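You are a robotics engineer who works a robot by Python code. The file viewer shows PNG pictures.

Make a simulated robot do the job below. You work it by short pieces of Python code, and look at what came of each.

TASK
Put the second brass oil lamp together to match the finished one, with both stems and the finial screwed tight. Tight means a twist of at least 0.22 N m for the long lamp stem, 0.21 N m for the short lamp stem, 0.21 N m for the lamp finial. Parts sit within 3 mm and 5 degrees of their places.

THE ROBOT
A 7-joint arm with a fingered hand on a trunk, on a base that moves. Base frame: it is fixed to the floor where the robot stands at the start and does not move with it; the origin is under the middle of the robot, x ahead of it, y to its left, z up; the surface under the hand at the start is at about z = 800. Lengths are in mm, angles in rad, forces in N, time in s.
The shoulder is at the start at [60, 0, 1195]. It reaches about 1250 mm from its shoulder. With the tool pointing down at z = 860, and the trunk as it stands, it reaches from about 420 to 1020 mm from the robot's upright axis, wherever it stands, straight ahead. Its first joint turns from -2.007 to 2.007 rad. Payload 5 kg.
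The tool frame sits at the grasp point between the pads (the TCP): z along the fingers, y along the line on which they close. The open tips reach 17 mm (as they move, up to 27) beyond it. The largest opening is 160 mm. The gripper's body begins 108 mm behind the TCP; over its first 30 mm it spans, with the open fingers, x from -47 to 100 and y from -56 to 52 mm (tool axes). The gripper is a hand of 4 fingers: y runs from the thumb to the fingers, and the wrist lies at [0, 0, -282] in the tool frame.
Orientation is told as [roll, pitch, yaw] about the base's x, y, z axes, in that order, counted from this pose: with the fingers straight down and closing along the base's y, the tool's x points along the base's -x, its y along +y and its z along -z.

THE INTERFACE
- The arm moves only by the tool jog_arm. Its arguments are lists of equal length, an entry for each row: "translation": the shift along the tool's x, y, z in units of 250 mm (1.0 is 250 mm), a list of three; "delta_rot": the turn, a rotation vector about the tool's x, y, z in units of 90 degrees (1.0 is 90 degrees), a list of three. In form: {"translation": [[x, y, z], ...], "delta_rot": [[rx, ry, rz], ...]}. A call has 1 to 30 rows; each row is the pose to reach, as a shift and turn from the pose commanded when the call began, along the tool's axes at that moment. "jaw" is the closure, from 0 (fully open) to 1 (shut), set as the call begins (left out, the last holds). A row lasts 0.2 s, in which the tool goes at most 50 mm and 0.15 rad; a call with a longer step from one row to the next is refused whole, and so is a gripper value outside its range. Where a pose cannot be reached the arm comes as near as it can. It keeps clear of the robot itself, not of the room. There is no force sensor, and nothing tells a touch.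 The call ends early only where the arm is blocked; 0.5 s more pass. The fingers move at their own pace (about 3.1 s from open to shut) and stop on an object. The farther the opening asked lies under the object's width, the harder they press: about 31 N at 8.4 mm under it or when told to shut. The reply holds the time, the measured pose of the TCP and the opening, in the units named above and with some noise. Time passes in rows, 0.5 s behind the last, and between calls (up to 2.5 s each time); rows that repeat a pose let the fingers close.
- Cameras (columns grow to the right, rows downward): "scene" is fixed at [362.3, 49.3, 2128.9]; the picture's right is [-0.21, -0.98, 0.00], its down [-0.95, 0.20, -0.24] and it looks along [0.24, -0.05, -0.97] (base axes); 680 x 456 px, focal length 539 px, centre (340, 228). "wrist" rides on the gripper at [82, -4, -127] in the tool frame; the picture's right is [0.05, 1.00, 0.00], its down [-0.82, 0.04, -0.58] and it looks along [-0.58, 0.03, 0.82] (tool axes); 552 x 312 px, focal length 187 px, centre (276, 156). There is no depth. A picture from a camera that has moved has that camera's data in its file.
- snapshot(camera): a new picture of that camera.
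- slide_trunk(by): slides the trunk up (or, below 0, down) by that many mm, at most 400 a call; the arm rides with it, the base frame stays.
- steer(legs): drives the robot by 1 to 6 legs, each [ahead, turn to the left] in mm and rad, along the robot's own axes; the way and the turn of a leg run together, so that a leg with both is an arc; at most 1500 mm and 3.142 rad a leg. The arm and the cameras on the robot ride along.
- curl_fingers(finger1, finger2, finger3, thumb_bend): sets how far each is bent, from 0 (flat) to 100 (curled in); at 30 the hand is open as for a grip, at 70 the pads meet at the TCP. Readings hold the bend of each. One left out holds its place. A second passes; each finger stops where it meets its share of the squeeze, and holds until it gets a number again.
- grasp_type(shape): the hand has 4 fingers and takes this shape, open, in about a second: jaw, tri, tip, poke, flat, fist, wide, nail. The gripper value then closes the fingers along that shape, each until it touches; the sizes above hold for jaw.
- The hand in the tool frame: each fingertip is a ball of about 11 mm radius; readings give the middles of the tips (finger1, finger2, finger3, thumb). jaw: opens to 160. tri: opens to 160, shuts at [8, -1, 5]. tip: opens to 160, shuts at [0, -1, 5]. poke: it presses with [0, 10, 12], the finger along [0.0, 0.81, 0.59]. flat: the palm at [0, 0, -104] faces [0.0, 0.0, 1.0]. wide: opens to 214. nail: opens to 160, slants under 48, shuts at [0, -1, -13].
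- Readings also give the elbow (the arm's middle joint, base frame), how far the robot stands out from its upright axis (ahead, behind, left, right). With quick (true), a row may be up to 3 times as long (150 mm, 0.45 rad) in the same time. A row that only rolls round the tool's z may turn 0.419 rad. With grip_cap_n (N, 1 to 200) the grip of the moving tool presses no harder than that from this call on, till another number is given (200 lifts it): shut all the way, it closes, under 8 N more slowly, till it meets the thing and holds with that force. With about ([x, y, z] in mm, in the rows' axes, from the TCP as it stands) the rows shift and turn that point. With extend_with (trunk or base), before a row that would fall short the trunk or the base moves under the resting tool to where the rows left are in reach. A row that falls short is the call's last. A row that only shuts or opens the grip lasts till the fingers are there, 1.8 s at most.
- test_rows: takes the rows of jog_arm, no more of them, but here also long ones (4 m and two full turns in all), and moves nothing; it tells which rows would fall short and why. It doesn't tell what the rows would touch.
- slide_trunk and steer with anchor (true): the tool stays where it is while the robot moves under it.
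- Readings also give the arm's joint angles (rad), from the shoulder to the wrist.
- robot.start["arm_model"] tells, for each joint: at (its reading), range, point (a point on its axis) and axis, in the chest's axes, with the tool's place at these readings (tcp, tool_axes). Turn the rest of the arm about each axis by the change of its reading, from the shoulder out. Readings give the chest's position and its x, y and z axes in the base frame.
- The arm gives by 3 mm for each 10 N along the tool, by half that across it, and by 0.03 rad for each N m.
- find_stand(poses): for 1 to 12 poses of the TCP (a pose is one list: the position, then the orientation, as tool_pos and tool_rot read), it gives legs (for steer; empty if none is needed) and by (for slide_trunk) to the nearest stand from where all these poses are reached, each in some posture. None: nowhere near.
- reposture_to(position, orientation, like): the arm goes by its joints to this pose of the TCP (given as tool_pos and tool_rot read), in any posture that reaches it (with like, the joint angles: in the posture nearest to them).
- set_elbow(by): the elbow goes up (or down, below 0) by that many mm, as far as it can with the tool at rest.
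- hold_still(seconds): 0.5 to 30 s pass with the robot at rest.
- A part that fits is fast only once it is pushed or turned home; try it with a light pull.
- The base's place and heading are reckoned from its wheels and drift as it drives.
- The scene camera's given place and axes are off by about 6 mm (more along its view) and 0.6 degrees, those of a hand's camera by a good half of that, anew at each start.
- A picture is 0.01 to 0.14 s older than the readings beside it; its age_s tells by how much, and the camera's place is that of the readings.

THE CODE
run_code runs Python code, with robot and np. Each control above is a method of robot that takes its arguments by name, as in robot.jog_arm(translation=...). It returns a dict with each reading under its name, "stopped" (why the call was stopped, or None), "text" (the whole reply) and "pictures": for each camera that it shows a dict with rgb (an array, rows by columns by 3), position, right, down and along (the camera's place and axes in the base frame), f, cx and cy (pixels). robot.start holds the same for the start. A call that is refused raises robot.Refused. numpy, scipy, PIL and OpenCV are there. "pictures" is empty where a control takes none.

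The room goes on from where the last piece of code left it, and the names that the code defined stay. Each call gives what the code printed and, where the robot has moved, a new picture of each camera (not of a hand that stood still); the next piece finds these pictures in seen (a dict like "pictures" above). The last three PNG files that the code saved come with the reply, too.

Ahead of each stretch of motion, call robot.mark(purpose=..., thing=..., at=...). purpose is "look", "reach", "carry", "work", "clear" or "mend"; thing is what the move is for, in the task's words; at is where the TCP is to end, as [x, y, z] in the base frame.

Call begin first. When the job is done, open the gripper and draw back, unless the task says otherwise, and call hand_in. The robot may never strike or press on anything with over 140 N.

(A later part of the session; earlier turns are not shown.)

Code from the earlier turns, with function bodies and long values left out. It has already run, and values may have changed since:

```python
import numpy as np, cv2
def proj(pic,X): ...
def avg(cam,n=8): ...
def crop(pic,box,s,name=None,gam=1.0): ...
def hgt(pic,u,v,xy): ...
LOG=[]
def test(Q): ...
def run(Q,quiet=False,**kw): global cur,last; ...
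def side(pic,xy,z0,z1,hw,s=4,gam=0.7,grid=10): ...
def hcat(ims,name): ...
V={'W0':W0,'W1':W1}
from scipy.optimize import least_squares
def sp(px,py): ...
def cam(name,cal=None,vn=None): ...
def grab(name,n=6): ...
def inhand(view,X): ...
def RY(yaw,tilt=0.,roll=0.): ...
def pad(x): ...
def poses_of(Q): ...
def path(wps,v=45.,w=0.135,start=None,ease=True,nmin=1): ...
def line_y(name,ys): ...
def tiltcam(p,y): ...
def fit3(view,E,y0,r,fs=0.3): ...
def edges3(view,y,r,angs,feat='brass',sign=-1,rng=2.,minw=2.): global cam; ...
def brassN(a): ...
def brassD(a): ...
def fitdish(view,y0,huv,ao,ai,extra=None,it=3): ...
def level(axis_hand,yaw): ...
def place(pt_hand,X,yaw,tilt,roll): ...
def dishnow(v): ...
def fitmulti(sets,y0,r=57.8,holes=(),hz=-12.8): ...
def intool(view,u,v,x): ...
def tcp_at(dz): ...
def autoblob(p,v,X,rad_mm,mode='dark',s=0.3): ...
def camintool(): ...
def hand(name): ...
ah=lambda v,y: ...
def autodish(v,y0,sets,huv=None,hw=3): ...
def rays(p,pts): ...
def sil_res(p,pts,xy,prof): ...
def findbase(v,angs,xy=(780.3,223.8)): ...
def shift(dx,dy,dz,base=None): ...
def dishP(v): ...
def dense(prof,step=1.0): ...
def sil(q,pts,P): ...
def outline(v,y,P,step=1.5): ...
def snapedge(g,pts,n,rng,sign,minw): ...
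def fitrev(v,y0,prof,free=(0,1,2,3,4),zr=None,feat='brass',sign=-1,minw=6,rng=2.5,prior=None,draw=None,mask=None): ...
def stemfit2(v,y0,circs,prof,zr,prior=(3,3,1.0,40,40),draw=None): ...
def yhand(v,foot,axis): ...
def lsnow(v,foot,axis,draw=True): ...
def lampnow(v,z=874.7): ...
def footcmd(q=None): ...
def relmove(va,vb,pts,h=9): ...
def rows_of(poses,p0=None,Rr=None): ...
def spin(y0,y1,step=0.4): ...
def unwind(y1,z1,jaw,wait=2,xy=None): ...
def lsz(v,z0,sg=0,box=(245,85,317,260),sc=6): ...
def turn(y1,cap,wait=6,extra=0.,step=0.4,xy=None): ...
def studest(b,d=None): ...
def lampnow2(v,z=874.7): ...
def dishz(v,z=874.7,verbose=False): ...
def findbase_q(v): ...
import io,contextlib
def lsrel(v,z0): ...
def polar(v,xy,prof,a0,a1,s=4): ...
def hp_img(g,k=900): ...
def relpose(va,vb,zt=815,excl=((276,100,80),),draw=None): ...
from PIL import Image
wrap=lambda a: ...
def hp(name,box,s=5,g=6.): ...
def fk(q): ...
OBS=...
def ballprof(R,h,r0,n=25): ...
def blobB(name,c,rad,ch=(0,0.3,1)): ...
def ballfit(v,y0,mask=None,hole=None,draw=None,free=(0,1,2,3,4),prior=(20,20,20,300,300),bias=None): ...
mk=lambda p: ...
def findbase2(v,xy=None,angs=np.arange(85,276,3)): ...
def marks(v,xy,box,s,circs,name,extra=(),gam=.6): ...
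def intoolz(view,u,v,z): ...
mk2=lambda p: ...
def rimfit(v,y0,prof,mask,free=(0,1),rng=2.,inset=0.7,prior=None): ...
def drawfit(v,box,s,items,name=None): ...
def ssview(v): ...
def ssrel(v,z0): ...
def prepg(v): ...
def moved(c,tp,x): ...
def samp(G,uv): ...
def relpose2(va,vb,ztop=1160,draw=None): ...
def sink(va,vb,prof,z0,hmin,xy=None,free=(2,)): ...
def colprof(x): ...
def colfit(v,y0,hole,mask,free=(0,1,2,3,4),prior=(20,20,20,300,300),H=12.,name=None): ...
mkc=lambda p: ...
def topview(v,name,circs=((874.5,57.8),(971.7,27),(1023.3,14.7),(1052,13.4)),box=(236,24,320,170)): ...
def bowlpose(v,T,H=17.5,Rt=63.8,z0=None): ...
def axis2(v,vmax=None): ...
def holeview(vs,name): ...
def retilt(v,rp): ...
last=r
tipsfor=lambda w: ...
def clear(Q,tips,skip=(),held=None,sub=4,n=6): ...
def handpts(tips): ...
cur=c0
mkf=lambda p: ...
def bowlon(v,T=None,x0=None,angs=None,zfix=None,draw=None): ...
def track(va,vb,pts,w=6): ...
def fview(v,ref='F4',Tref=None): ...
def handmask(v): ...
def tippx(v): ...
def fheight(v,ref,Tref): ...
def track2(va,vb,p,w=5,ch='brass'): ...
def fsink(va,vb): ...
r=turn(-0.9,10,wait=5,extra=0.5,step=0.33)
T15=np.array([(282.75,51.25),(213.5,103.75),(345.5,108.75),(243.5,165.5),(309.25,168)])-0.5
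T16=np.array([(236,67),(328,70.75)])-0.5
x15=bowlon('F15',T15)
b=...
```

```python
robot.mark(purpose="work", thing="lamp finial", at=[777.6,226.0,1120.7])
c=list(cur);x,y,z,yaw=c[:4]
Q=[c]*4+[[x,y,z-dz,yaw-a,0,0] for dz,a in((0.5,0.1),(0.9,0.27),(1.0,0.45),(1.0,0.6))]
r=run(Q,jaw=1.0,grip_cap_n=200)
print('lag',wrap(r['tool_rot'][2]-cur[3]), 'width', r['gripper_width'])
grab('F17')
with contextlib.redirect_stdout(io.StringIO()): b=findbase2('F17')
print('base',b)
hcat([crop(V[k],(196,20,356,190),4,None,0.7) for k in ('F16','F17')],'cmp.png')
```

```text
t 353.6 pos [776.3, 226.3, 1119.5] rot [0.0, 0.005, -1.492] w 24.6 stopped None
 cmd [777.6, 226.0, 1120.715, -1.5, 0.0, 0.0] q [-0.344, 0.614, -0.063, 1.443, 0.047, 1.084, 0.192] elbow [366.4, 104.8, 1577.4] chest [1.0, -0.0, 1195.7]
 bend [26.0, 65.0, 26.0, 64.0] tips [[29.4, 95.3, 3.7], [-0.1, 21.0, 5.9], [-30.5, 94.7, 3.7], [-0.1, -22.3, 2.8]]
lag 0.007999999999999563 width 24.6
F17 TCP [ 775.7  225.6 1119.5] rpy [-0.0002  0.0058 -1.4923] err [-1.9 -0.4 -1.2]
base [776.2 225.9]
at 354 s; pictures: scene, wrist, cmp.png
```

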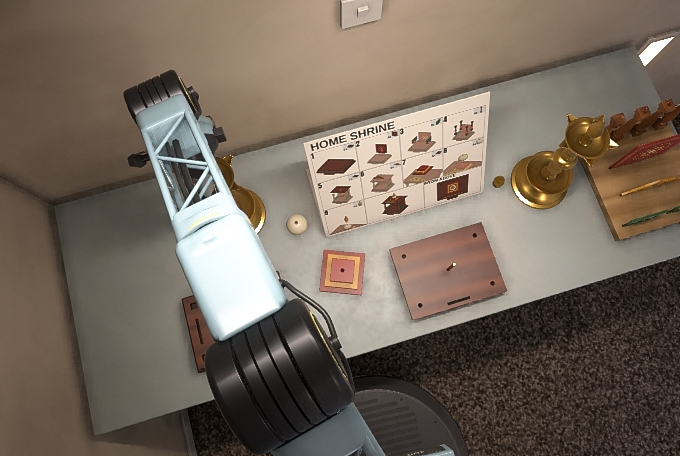

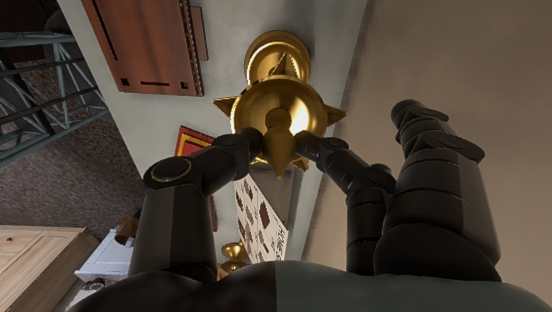

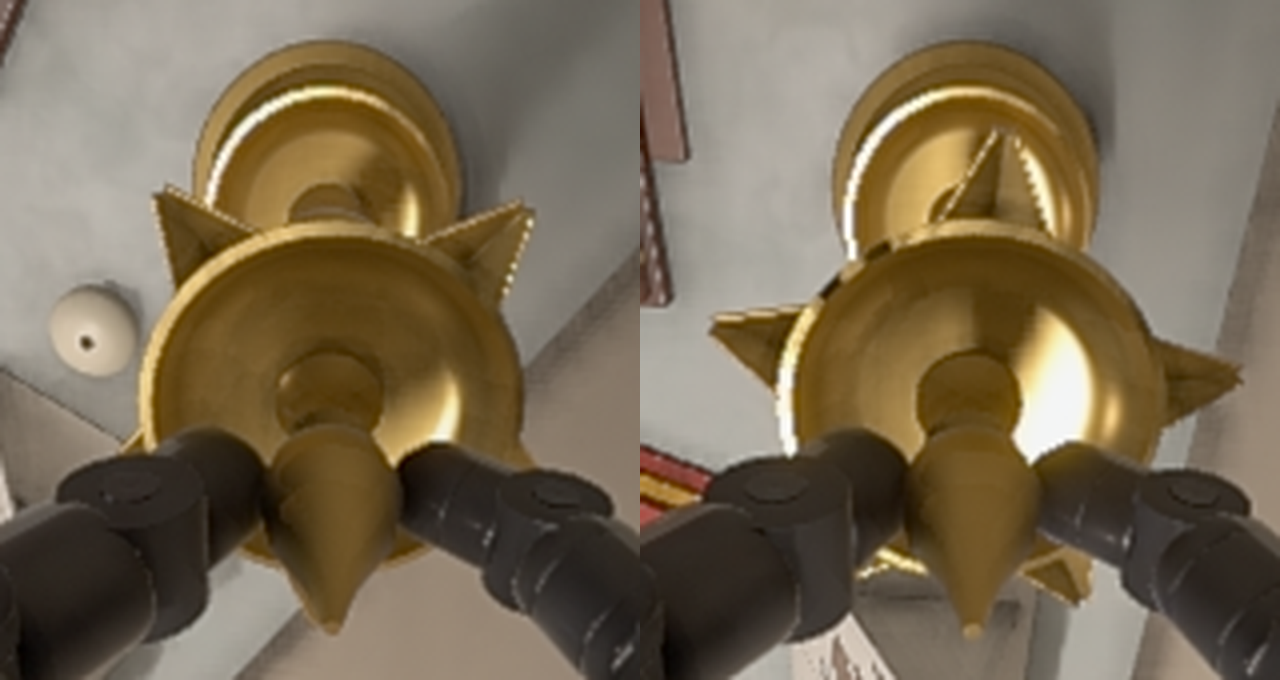

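```python
T17=np.array([(286.75,52),(213.5,100.5),(346.75,114.5),(307.25,170.5)])-0.5
x17=bowlon('F17',T17)
print(last['text'])
for c_,r_ in LOG:
    if 236<r_['clock']<243 or 144<r_['clock']<156:
        print(r_['clock'],np.round(c_,2).tolist(),r_['tool_pos'],r_['tool_rot'],r_['gripper_width'],'lag %.3f'%wrap(r_['tool_rot'][2]-c_[3]))
hcat([crop(V[k],(236,90,326,190),6,None,0.6) for k in ('F16','F17')],'cmp.png')
```

```text
F17 spouts [776.05, 226.53, 1086.7, 19.4] rms 0.52 in hand [0.69, 0.39, 32.83]
clock: 353.6
tool_pos: [776.3, 226.3, 1119.5]
tool_rot: [0.0, 0.005, -1.492]
gripper_width: 24.6
shape: tip
bend: [26.0, 65.0, 26.0, 64.0]
fingertips: [[29.4, 95.3, 3.7], [-0.1, 21.0, 5.9], [-30.5, 94.7, 3.7], [-0.1, -22.3, 2.8]]
joint angles: [-0.344, 0.614, -0.063, 1.443, 0.047, 1.084, 0.192]
elbow: [366.4, 104.8, 1577.4]
joints allow a turn about the tool's z of: [3.316, -3.84]
trunk travel left (down, up): [-550.0, 440.0]
robot x, y, heading: [0.5, 1.3, 0.003]
stands out: [887.0, 310.0, 350.0, 350.0]
chest position: [1.0, -0.0, 1195.7]
chest axes: [[1.0, 0.0, -0.0001], [0.0, 1.0, -0.0005], [0.0001, 0.0005, 1.0]]
144.9 [781.2, 225.5, 914.06, -4.4, 0.0, 0.0] [779.5, 228.0, 913.0] [-0.002, -0.001, 1.881] 28.7 lag -0.002
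146.9 [781.2, 225.5, 914.06, -4.4, 0.0, 0.0] [780.0, 223.9, 913.5] [0.004, 0.002, 1.883] 45.6 lag -0.000
148.4 [781.2, 225.5, 918.5, -3.1, 0.0, 0.0] [781.8, 224.9, 917.7] [0.004, 0.0, -3.096] 41.0 lag 0.004
152.5 [781.2, 225.5, 914.5, -4.2, 0.0, 0.0] [782.8, 219.0, 916.7] [0.004, 0.012, 2.096] 27.3 lag 0.013
154.7 [781.2, 225.5, 914.5, -4.2, 0.0, 0.0] [781.0, 225.6, 914.6] [-0.003, -0.001, 2.082] 61.5 lag -0.001
236.7 [777.9, 224.3, 1026.09, -1.1, 0.0, 0.0] [778.4, 223.1, 1024.1] [-0.001, 0.004, -1.097] 25.0 lag 0.003
238.6 [777.9, 224.3, 1024.59, -1.7, 0.0, 0.0] [776.8, 223.3, 1022.8] [-0.001, 0.003, -1.689] 23.6 lag 0.011
240.7 [777.9, 224.3, 1024.59, -1.7, 0.0, 0.0] [777.3, 224.7, 1022.9] [0.001, 0.003, -1.698] 63.5 lag 0.002
at 354 s; pictures: cmp.png
```

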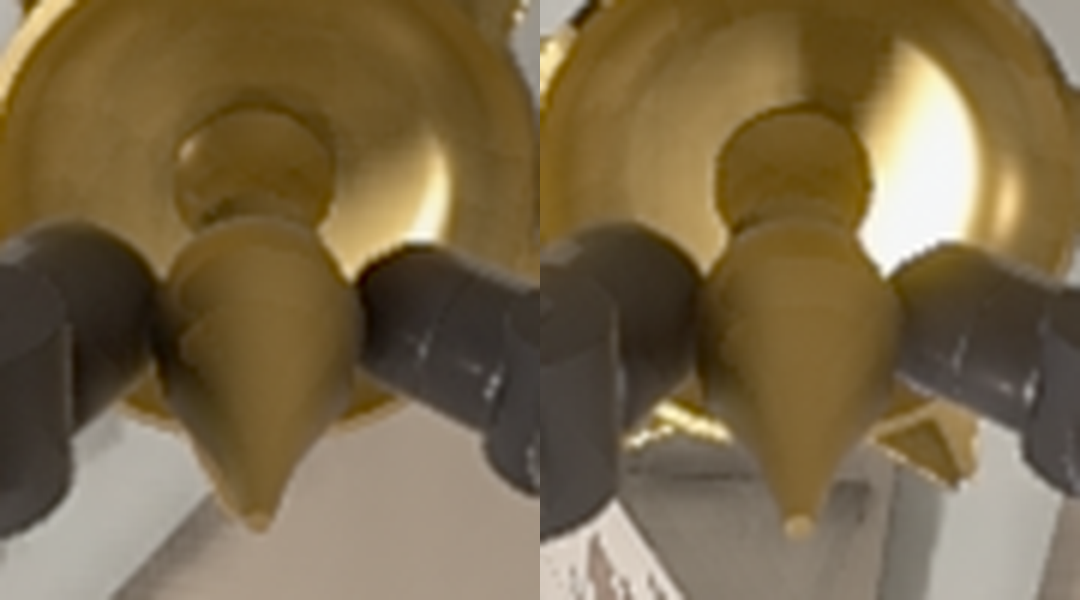

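```python
robot.mark(purpose="work", thing="lamp finial", at=[777.6,226.0,1120.6])
c=list(cur);x,y,z,yaw=c[:4]
Q=[[x,y,z-dz,yaw-a,0,0] for dz,a in((0.0,0.1),(0.05,0.25),(0.1,0.4),(0.1,0.5))]
r=run(Q)
print('lag',wrap(r['tool_rot'][2]-cur[3]), 'width', r['gripper_width'])
grab('F18')
with contextlib.redirect_stdout(io.StringIO()): b=findbase2('F18')
print('base',b)
hcat([crop(V[k],(196,20,356,190),4,None,0.7) for k in ('F17','F18')],'cmp.png')
```

```text
t 354.7 pos [776.6, 226.6, 1119.6] rot [0.001, 0.003, -1.988] w 24.6 stopped None
 cmd [777.6, 226.0, 1120.615, -2.0, 0.0, 0.0] q [-0.417, 0.62, -0.171, 1.443, 0.115, 1.086, 0.641] elbow [360.0, 126.3, 1574.7] chest [1.0, -0.3, 1195.6]
 bend [26.0, 65.0, 26.0, 64.0] tips [[29.4, 95.3, 3.7], [-0.1, 21.0, 5.9], [-30.5, 94.7, 3.7], [-0.1, -22.3, 2.8]]
lag 0.011999999999999567 width 24.6
F18 TCP [ 777.   225.  1119.3] rpy [ 0.0005  0.0045 -1.9876] err [-0.6 -1.  -1.3]
base [777.4 225. ]
at 355 s; pictures: scene, wrist, cmp.png
```

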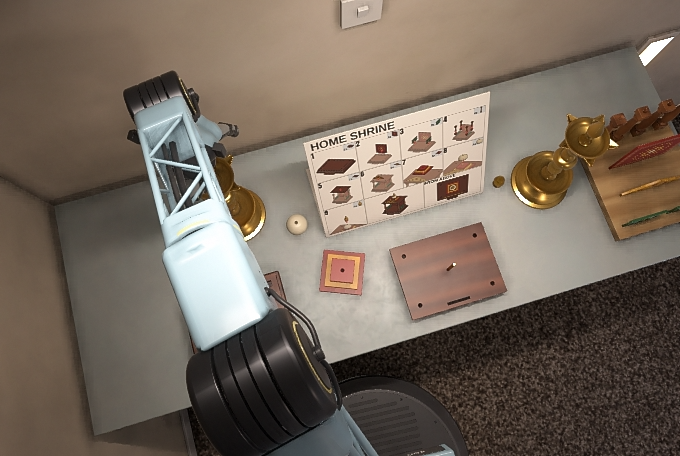

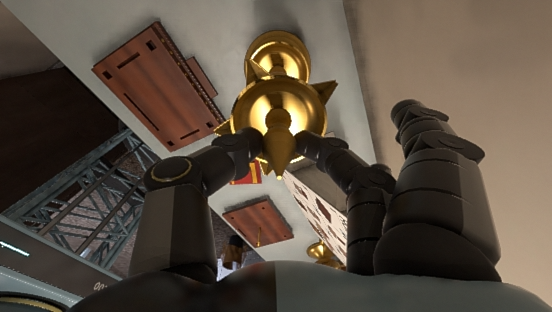

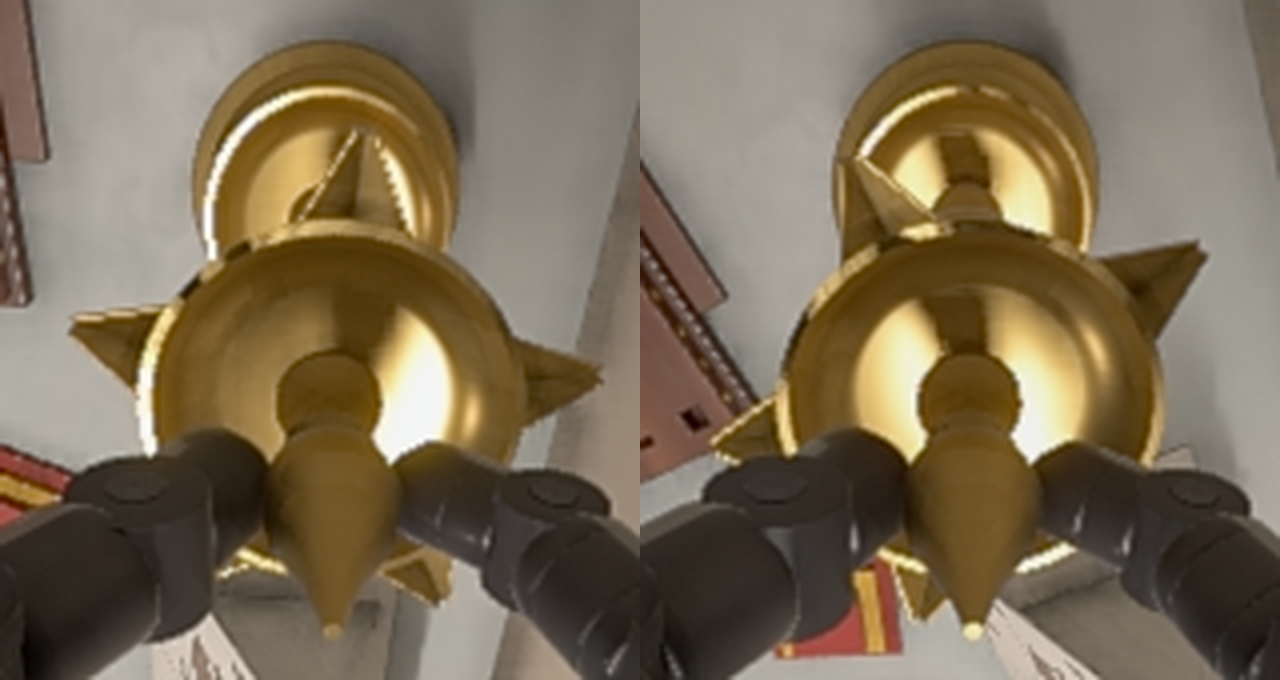

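```python
T18=np.array([(248,58.25),(336.75,82.5),(214,131.25),(265.5,174.5)])-0.5
x18=bowlon('F18',T18)
robot.mark(purpose="clear", thing="lamp finial", at=[777.6,226.0,1120.6])
r=run([list(cur)]*2,jaw=0.6)
print('lag',wrap(r['tool_rot'][2]-cur[3]), 'width', r['gripper_width'])
grab('F19')
with contextlib.redirect_stdout(io.StringIO()): b=findbase2('F19')
print('base',b)
relpose2('F18','F19')
hcat([crop(V[k],(196,20,356,190),4,None,0.7) for k in ('F18','F19')],'cmp.png')
```

```text
F18 spouts [777.52, 225.7, 1085.53, 18.95] rms 0.36 in hand [0.67, 0.16, 33.81]
t 356.4 pos [777.4, 225.1, 1120.1] rot [-0.001, 0.004, -1.998] w 63.2 stopped None
 cmd [777.6, 226.0, 1120.615, -2.0, 0.0, 0.0] q [-0.419, 0.62, -0.175, 1.44, 0.117, 1.089, 0.649] elbow [360.0, 126.3, 1574.7] chest [0.9, -0.3, 1195.7]
 bend [2.0, 54.0, 1.0, 54.0] tips [[29.8, 123.8, -14.9], [0.0, 42.1, 5.8], [-30.0, 123.8, -13.8], [0.9, -43.2, 4.3]]
lag 0.0019999999999997797 width 63.2
F19 TCP [ 777.9  225.7 1121.1] rpy [ 0.001   0.0042 -1.9977] err [ 0.3 -0.3  0.4]
base [778.4 225.7]
F18 -> F19 mm [0.17 0.59 0.76] mrad [ -1.85   0.79 -16.44] (readings [  0.88   0.64   1.73  -0.47  -0.33 -10.06] ) n 8253 rms 0.009
at 356 s; pictures: scene, wrist, cmp.png
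```

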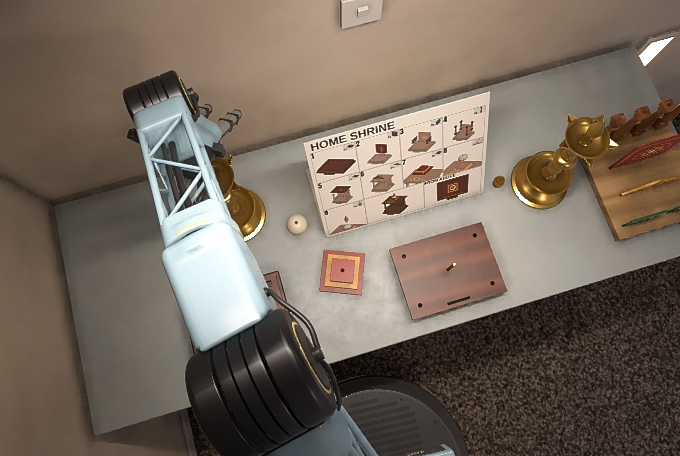

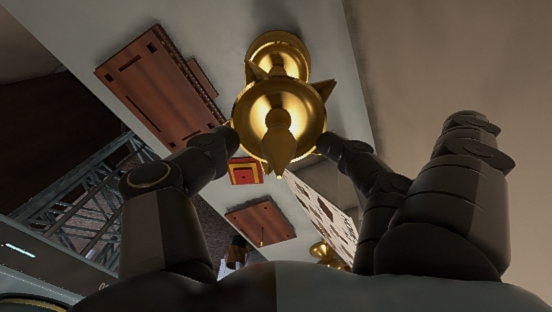

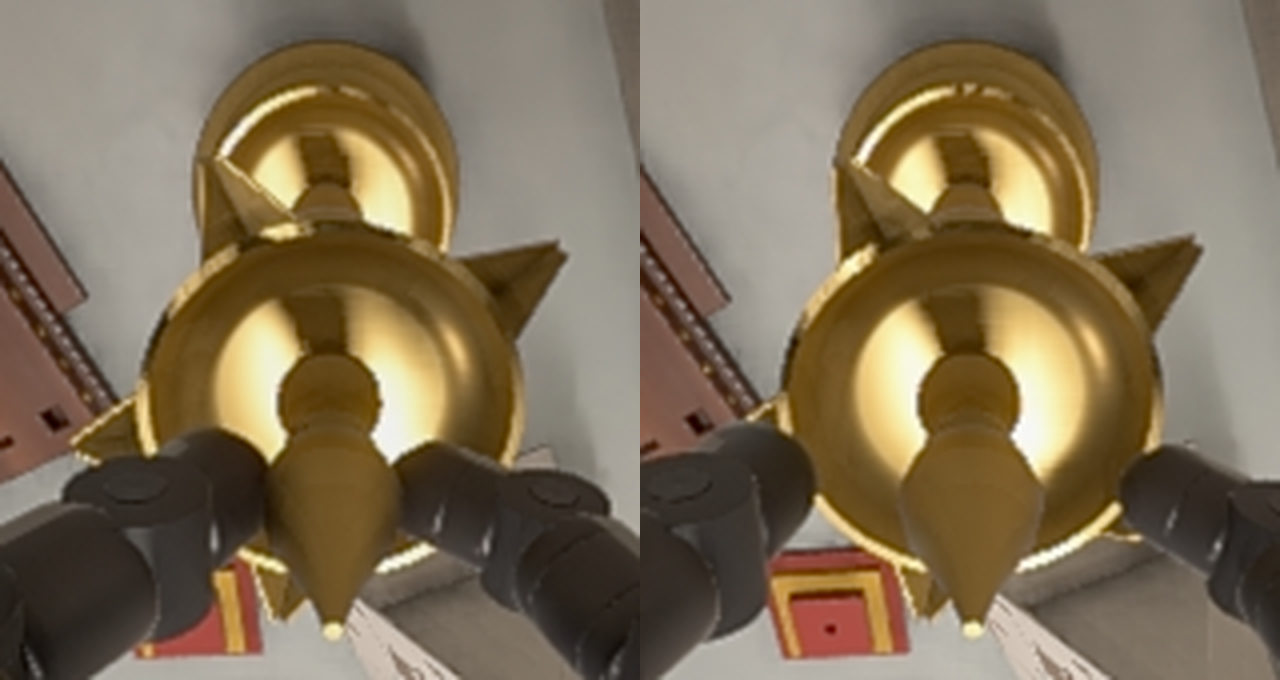

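```python
print(OBS)
wps=[[777.6,226,1175,-2.0,0,0],[768,232,1210,-1.9,0,0],[700,272,1232,-1.35,0,0],[600,330,1235,-0.55,0,0]]
Q=path(wps,v=35)
for q in Q: print(np.round(q,2))
test(Q)
```

```text
{'lampbase': [array([778. , 224.9]), 74, 801, 818], 'lampstem': [array([778. , 224.9]), 18, 876, 961], 'lampstud': [array([778. , 224.9]), 3.5, 1052, 1078], 'dome': [array([719.,  80.]), 27, 801, 832], 'lamp2': [array([ 701., -551.]), 74, 801, 876], 'lamp2s': [array([ 701., -551.]), 27, 876, 1160], 'lamp2b': [array([ 701., -551.]), 64, 1060, 1092], 'roof': [array([578.,  -6.]), 70, 801, 836], 'lampball': [array([778. , 224.9]), 28, 958, 985], 'lampshort': [array([778. , 224.9]), 16, 983, 1052], 'lampcollar': [array([778. , 224.9]), 22.5, 1052, 1065], 'post': [array([ 545., -285.]), 40, 801, 860], 'lampdish': [array([778. , 224.9]), 58.5, 818, 876], 'lampbowlrim': [array([778. , 224.9]), 64, 1064, 1085]}
[ 777.6  226.  1139.7   -2.     0.     0. ]
[ 777.6  226.  1174.5   -2.     0.     0. ]
[ 769.8  230.9 1207.4   -1.9    0.     0. ]
[ 754.9  239.9 1219.1   -1.8    0.     0. ]
[ 738.3  249.7 1225.6   -1.6    0.     0. ]
[ 721.1  259.7 1229.6   -1.5    0.     0. ]
[ 704.   269.7 1231.7   -1.4    0.     0. ]
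[ 687.2  279.4 1232.7   -1.2    0.     0. ]
[ 670.5  289.2 1233.5   -1.1    0.     0. ]
[ 653.8  298.9 1234.1   -1.     0.     0. ]
[ 637.   308.6 1234.6   -0.8    0.     0. ]
[ 620.2  318.4 1234.9   -0.7    0.     0. ]
[ 606.8  326.1 1235.    -0.6    0.     0. ]
[ 600.   330.  1235.    -0.6    0.     0. ]
at 356 s; pictures: scene, wrist
```

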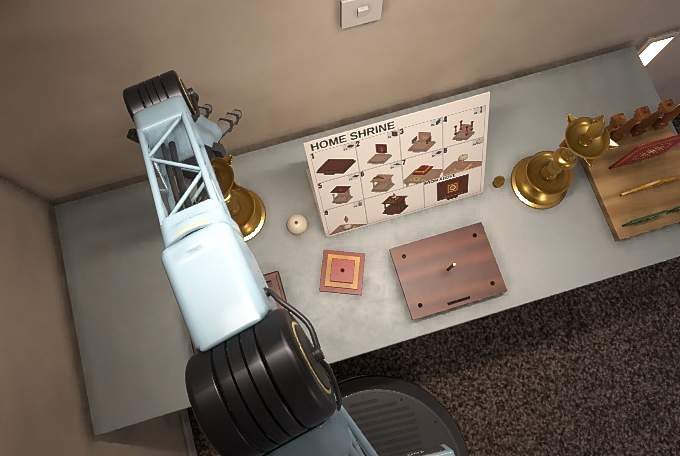

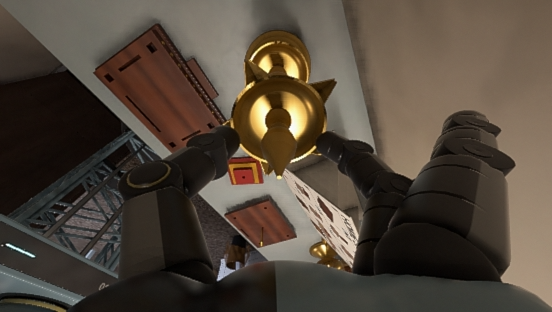

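```python
OBS['lampfinial']=[np.array([778.,225.2]),14,1085,1160]
tips=last['fingertips']
clear(Q,tips)
T,D=rows_of(poses_of(Q));t=robot.test_rows(translation=T,delta_rot=D);print(t['text'])
```

```text
lampfinial 16 at [777.6, 226.0, 1125.4, -2.0] [0.0, 42.0, 6.0, 11.0]
  lampbowlrim 23 at [777.6, 226.0, 1125.4, -2.0] [1.0, -43.0, 4.0, 13.0]
  backwall 26 at [777.6, 226.0, 1125.4, -2.0] [30.0, 124.0, -15.0, 11.0]
  lampstud 45 at [777.6, 226.0, 1125.4, -2.0] [0.0, 42.0, 6.0, 11.0]
  lampcollar 47 at [777.6, 226.0, 1125.4, -2.0] [0.0, 42.0, 6.0, 11.0]
  lampshort 61 at [777.6, 226.0, 1125.4, -2.0] [0.0, 42.0, 6.0, 11.0]
every row is in reach
fingertips at the last pose, as now bent (base frame): [[639.0, 451.0, 1248.0], [621.0, 366.0, 1228.0], [690.0, 420.0, 1248.0], [576.0, 292.0, 1230.0]]
at 356 s; pictures: scene, wrist
```

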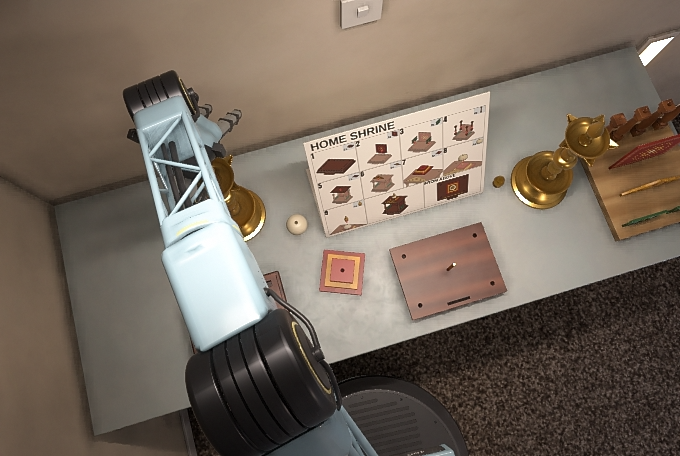

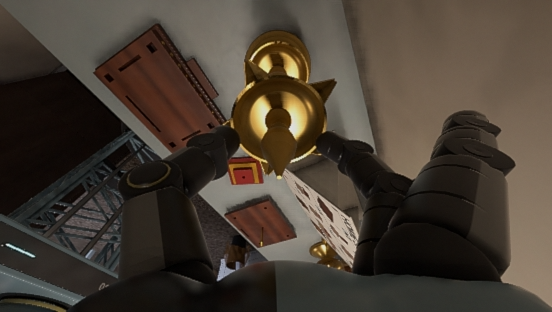

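```python
robot.mark(purpose="clear", thing="lamp finial", at=[600,330,1235])
r=run(Q,jaw=0.0)
grab('END',8)
V['S12']=avg('scene',8)
```

```text
t 359.7 pos [600.2, 331.6, 1234.7] rot [0.0, 0.0, -0.553] w 159.2 stopped None
 cmd [600.0, 330.0, 1235.0, -0.55, 0.0, 0.0] q [-0.431, 0.309, 0.148, 1.667, -0.047, 1.169, -0.428] elbow [231.0, 86.8, 1657.6] chest [1.0, -0.2, 1195.7]
 bend [2.0, 30.0, 1.0, 31.0] tips [[29.9, 124.1, -14.8], [-0.3, 91.0, 6.1], [-29.6, 125.2, -14.9], [0.1, -92.2, 4.3]]
END TCP [ 601.2  329.8 1235.5] rpy [-0.0003  0.0005 -0.5514] err [ 1.2 -0.2  0.5]
at 360 s; pictures: scene, wrist
```

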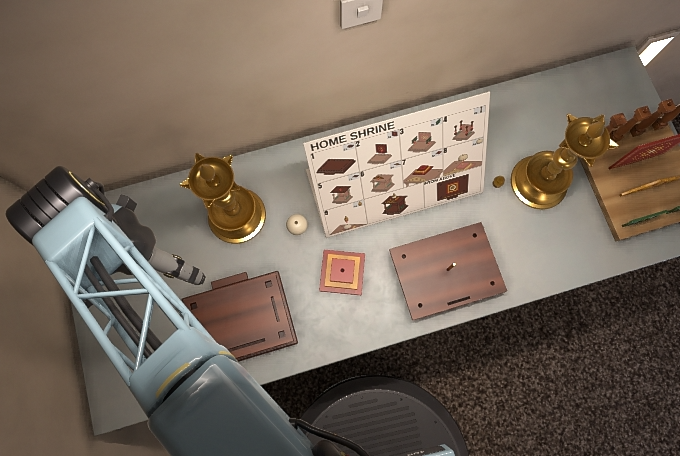

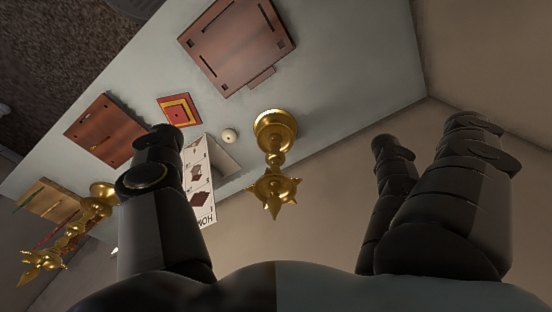

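```python
s0=robot.start['pictures']['scene']['rgb']
a=Image.fromarray(np.asarray(s0).astype(np.uint8)).crop((40,60,680,440)).resize((1280,760),Image.BICUBIC)
b=Image.fromarray(np.clip(V['S12']['rgb'],0,255).astype(np.uint8)).crop((40,60,680,440)).resize((1280,760),Image.BICUBIC)
im=Image.new('RGB',(1280,1520));im.paste(a,(0,0));im.paste(b,(0,760));im.save('startend.png')
hcat([crop(V['S12'],(165,135,285,255),6,None,0.7),crop(V['S12'],(490,100,610,220),6,None,0.7)],'lamps_scene.png')
hcat([crop(V['END'],(215,100,335,230),6,None,0.6),crop(V['END'],(5,165,125,295),6,None,0.6)],'lamps_wrist.png')
```

```text
at 360 s; pictures: startend.png, lamps_scene.png, lamps_wrist.png
```

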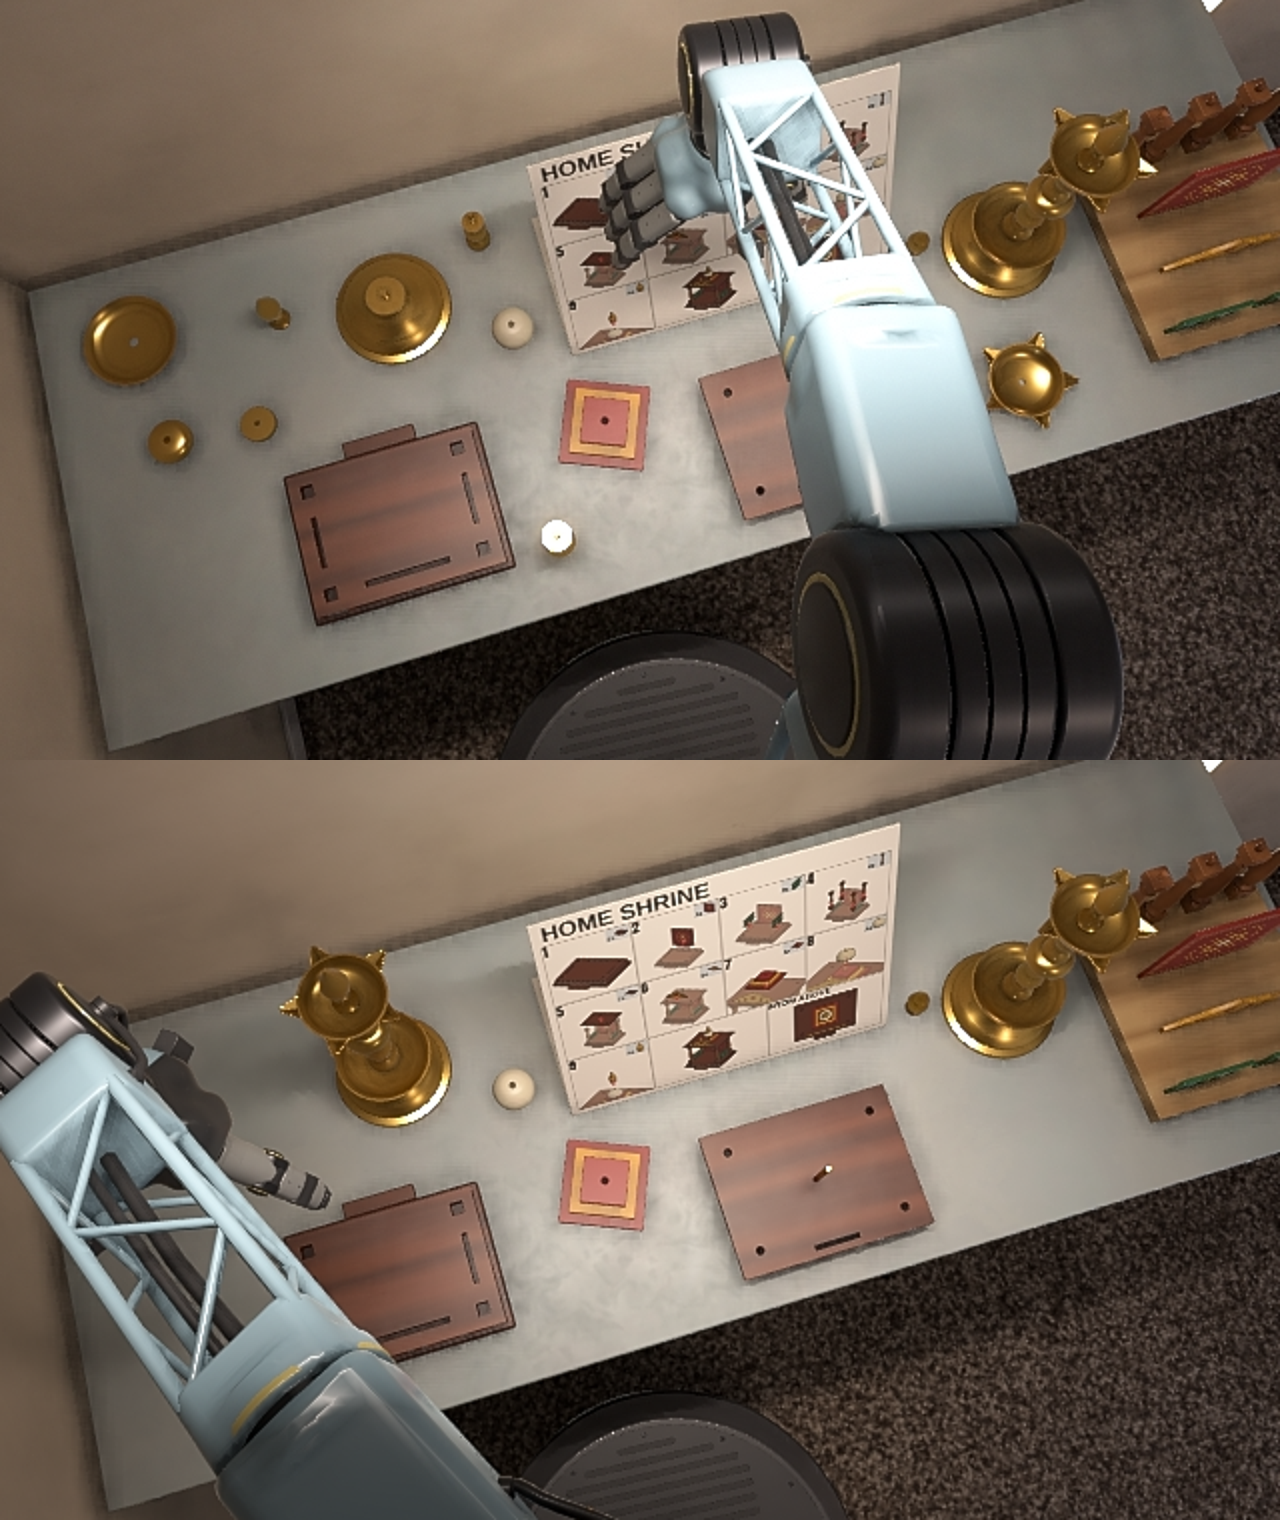

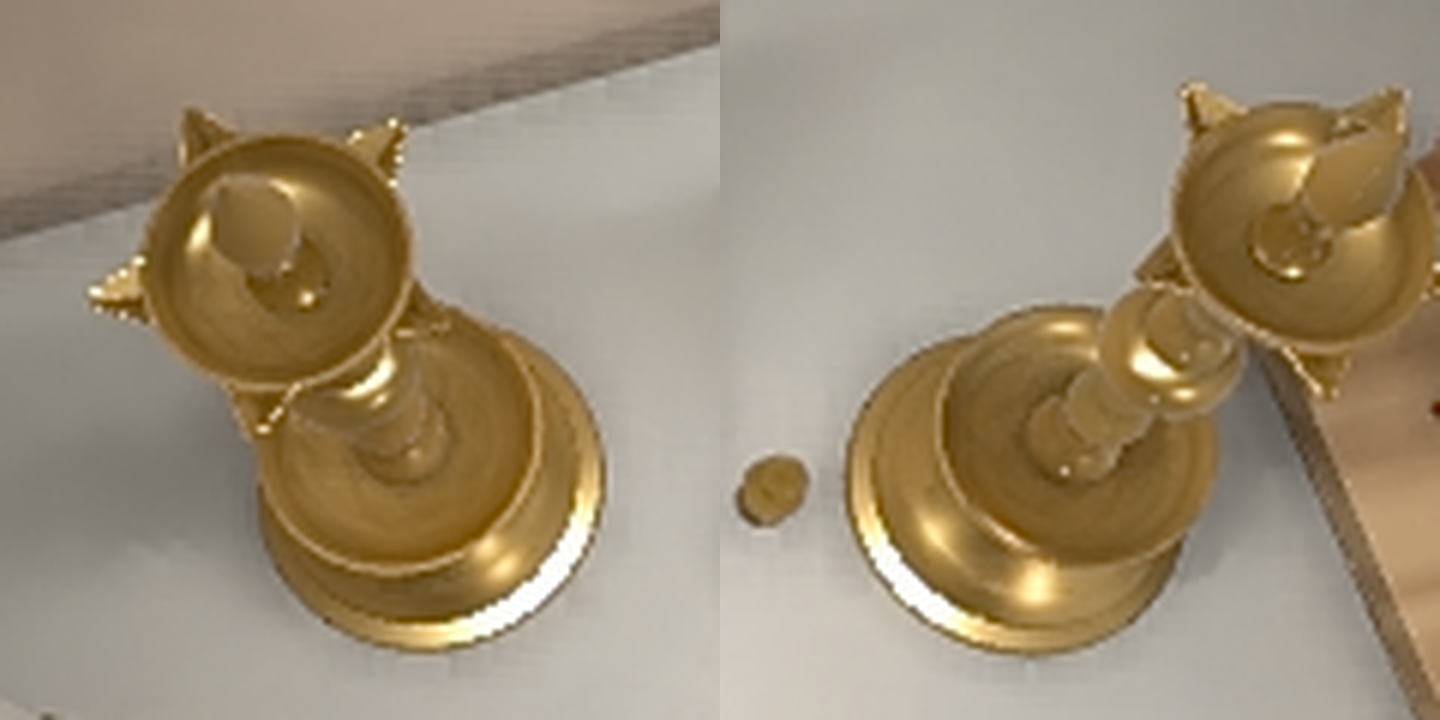

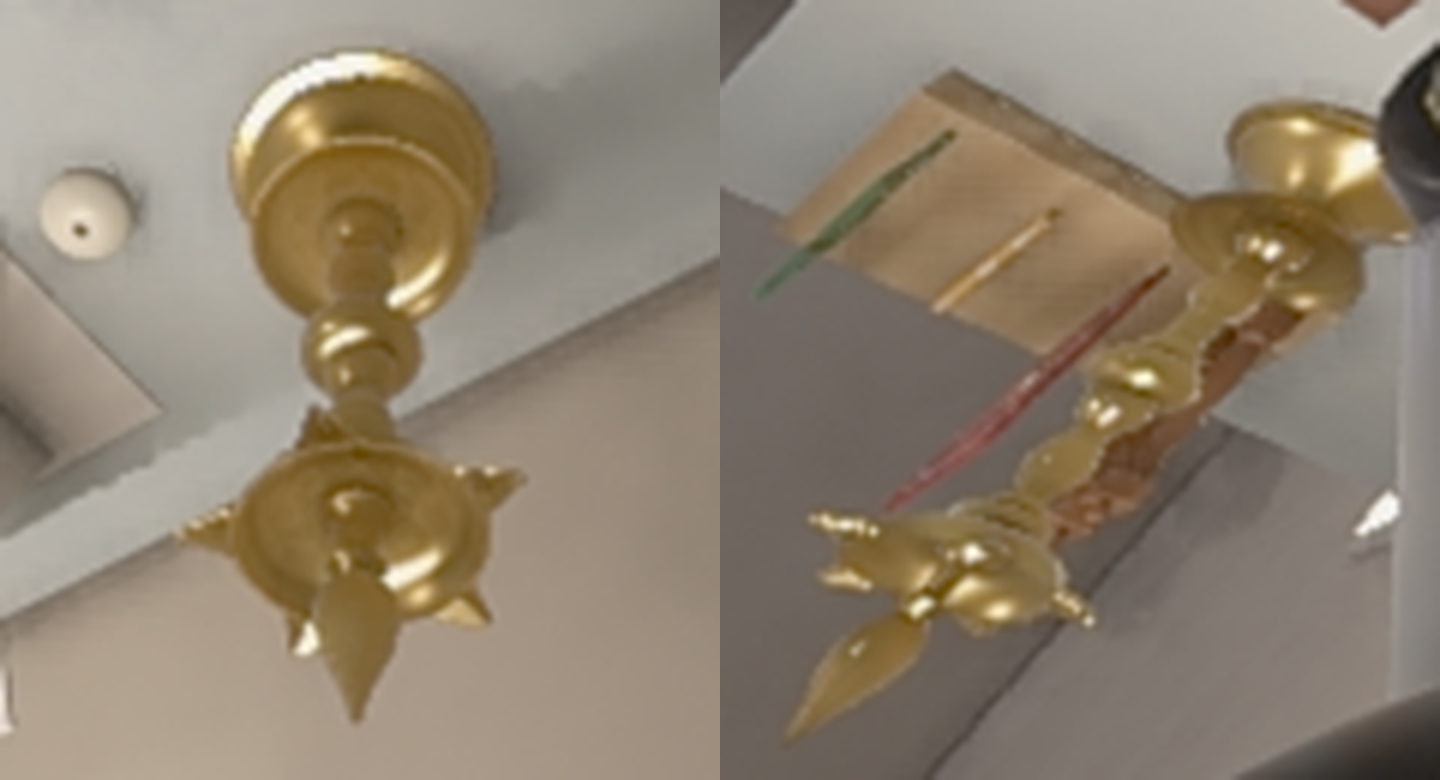

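```python
TE=np.array([(245,189.2),(302,179.7),(296.7,203.7),(265,209.2),(267.5,168)])-0.5
xe=bowlon('END',TE)
with contextlib.redirect_stdout(io.StringIO()):
    try: b=findbase2('END')
    except Exception as e: b=None
print('base',b)
c=cam('END');tipuv=(215+357/6-.5,100+722/6-.5)
print('tip',hgt(c,*tipuv,np.array([778.,225.2])))
print('finished tip',hgt(c,5+(788-720)/6-.5,165+742/6-.5,np.array([701.,-551.])))
S=V['S12']
def spouts(pic,T,x0):
    T=np.array(T)-.5
    def tips(x):
        an=np.radians(x[3]+72*np.arange(5));return np.c_[x[0]+63.8*np.cos(an),x[1]+63.8*np.sin(an),np.full(5,x[2])]
    x=np.array(x0,float);P=proj(pic,tips(x));P=P-P.mean(0)+T.mean(0) if len(T)==5 else P
    idx=[np.linalg.norm(P-t,axis=1).argmin() for t in T]
    s=least_squares(lambda x:np.r_[(proj(pic,tips(x))[idx]-T).ravel(),x[2]-1086],x);print(s.x.round(1),idx,'rms %.2f'%np.sqrt(np.mean(s.fun**2)))
spouts(S,[(197.2,153.3),(232,155),(179.7,184.5),(208.7,207.2),(240,189.2)],[778,225,1086,20])
spouts(S,[(567.8,114.5),(603.7,115),(559.5,146.2),(592,166.2)],[701,-551,1086,23])
hcat([side(cam('END'),(778,225.2),790,1180,85,s=3),side(cam('END'),(701,-551),790,1180,85,s=3)],'sides.png')
```

```text
END spouts [781.07, 224.63, 1083.6, 20.38] rms 0.20 in hand [-208.43, 4.67, 151.74]
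base [779.6 224. ]
tip [ 778.1  225.3 1158.8]
finished tip [ 700.7 -551.1 1156.6]
[ 775.3  231.2 1086.    20.4] [np.int64(0), np.int64(4), np.int64(1), np.int64(2), np.int64(3)] rms 0.59
[ 700.3 -549.5 1086.    23.7] [np.int64(0), np.int64(4), np.int64(1), np.int64(2)] rms 0.25
at 360 s; pictures: sides.png
```

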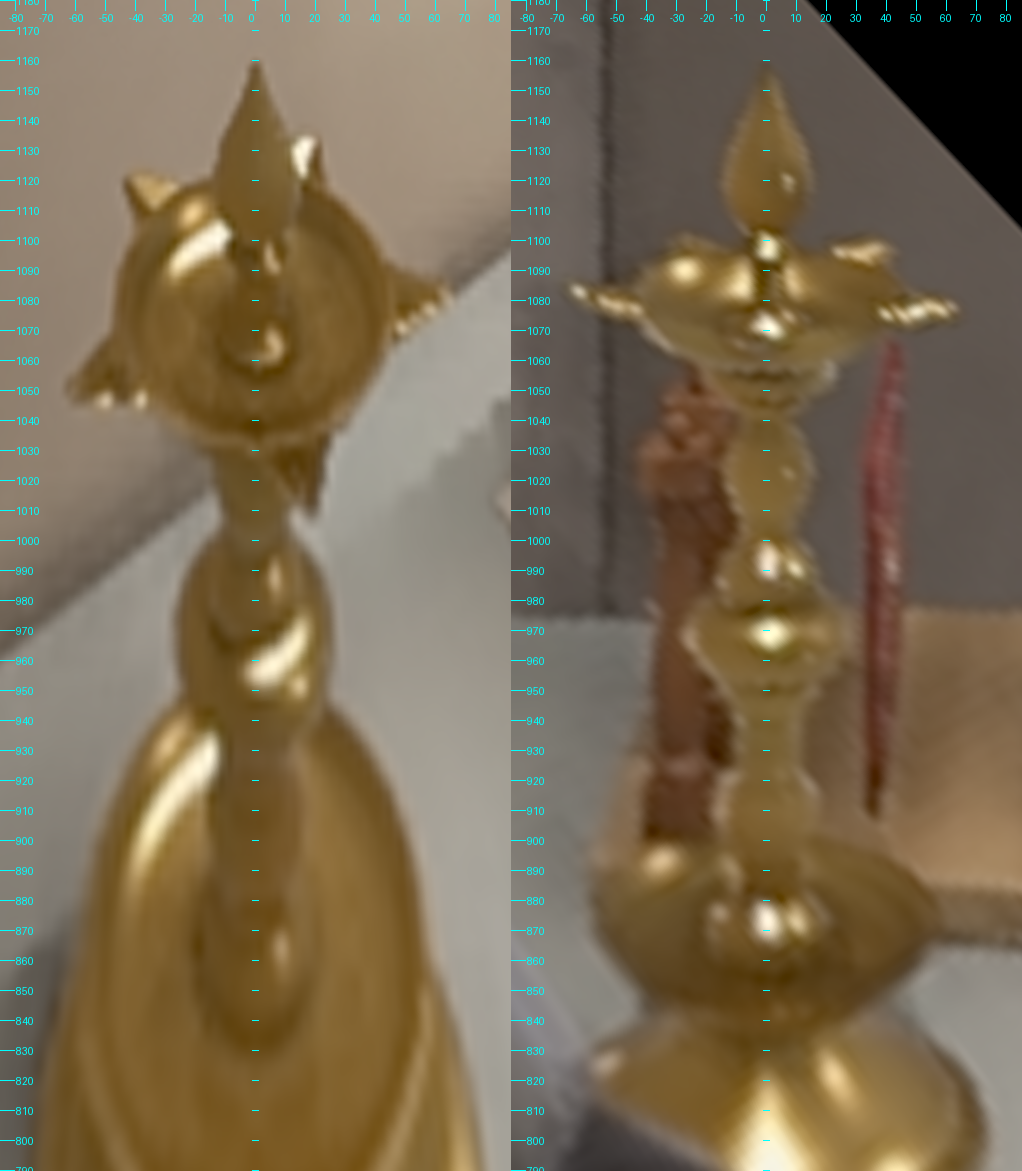

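Request:
hand_in()

```text
Handed in.
```

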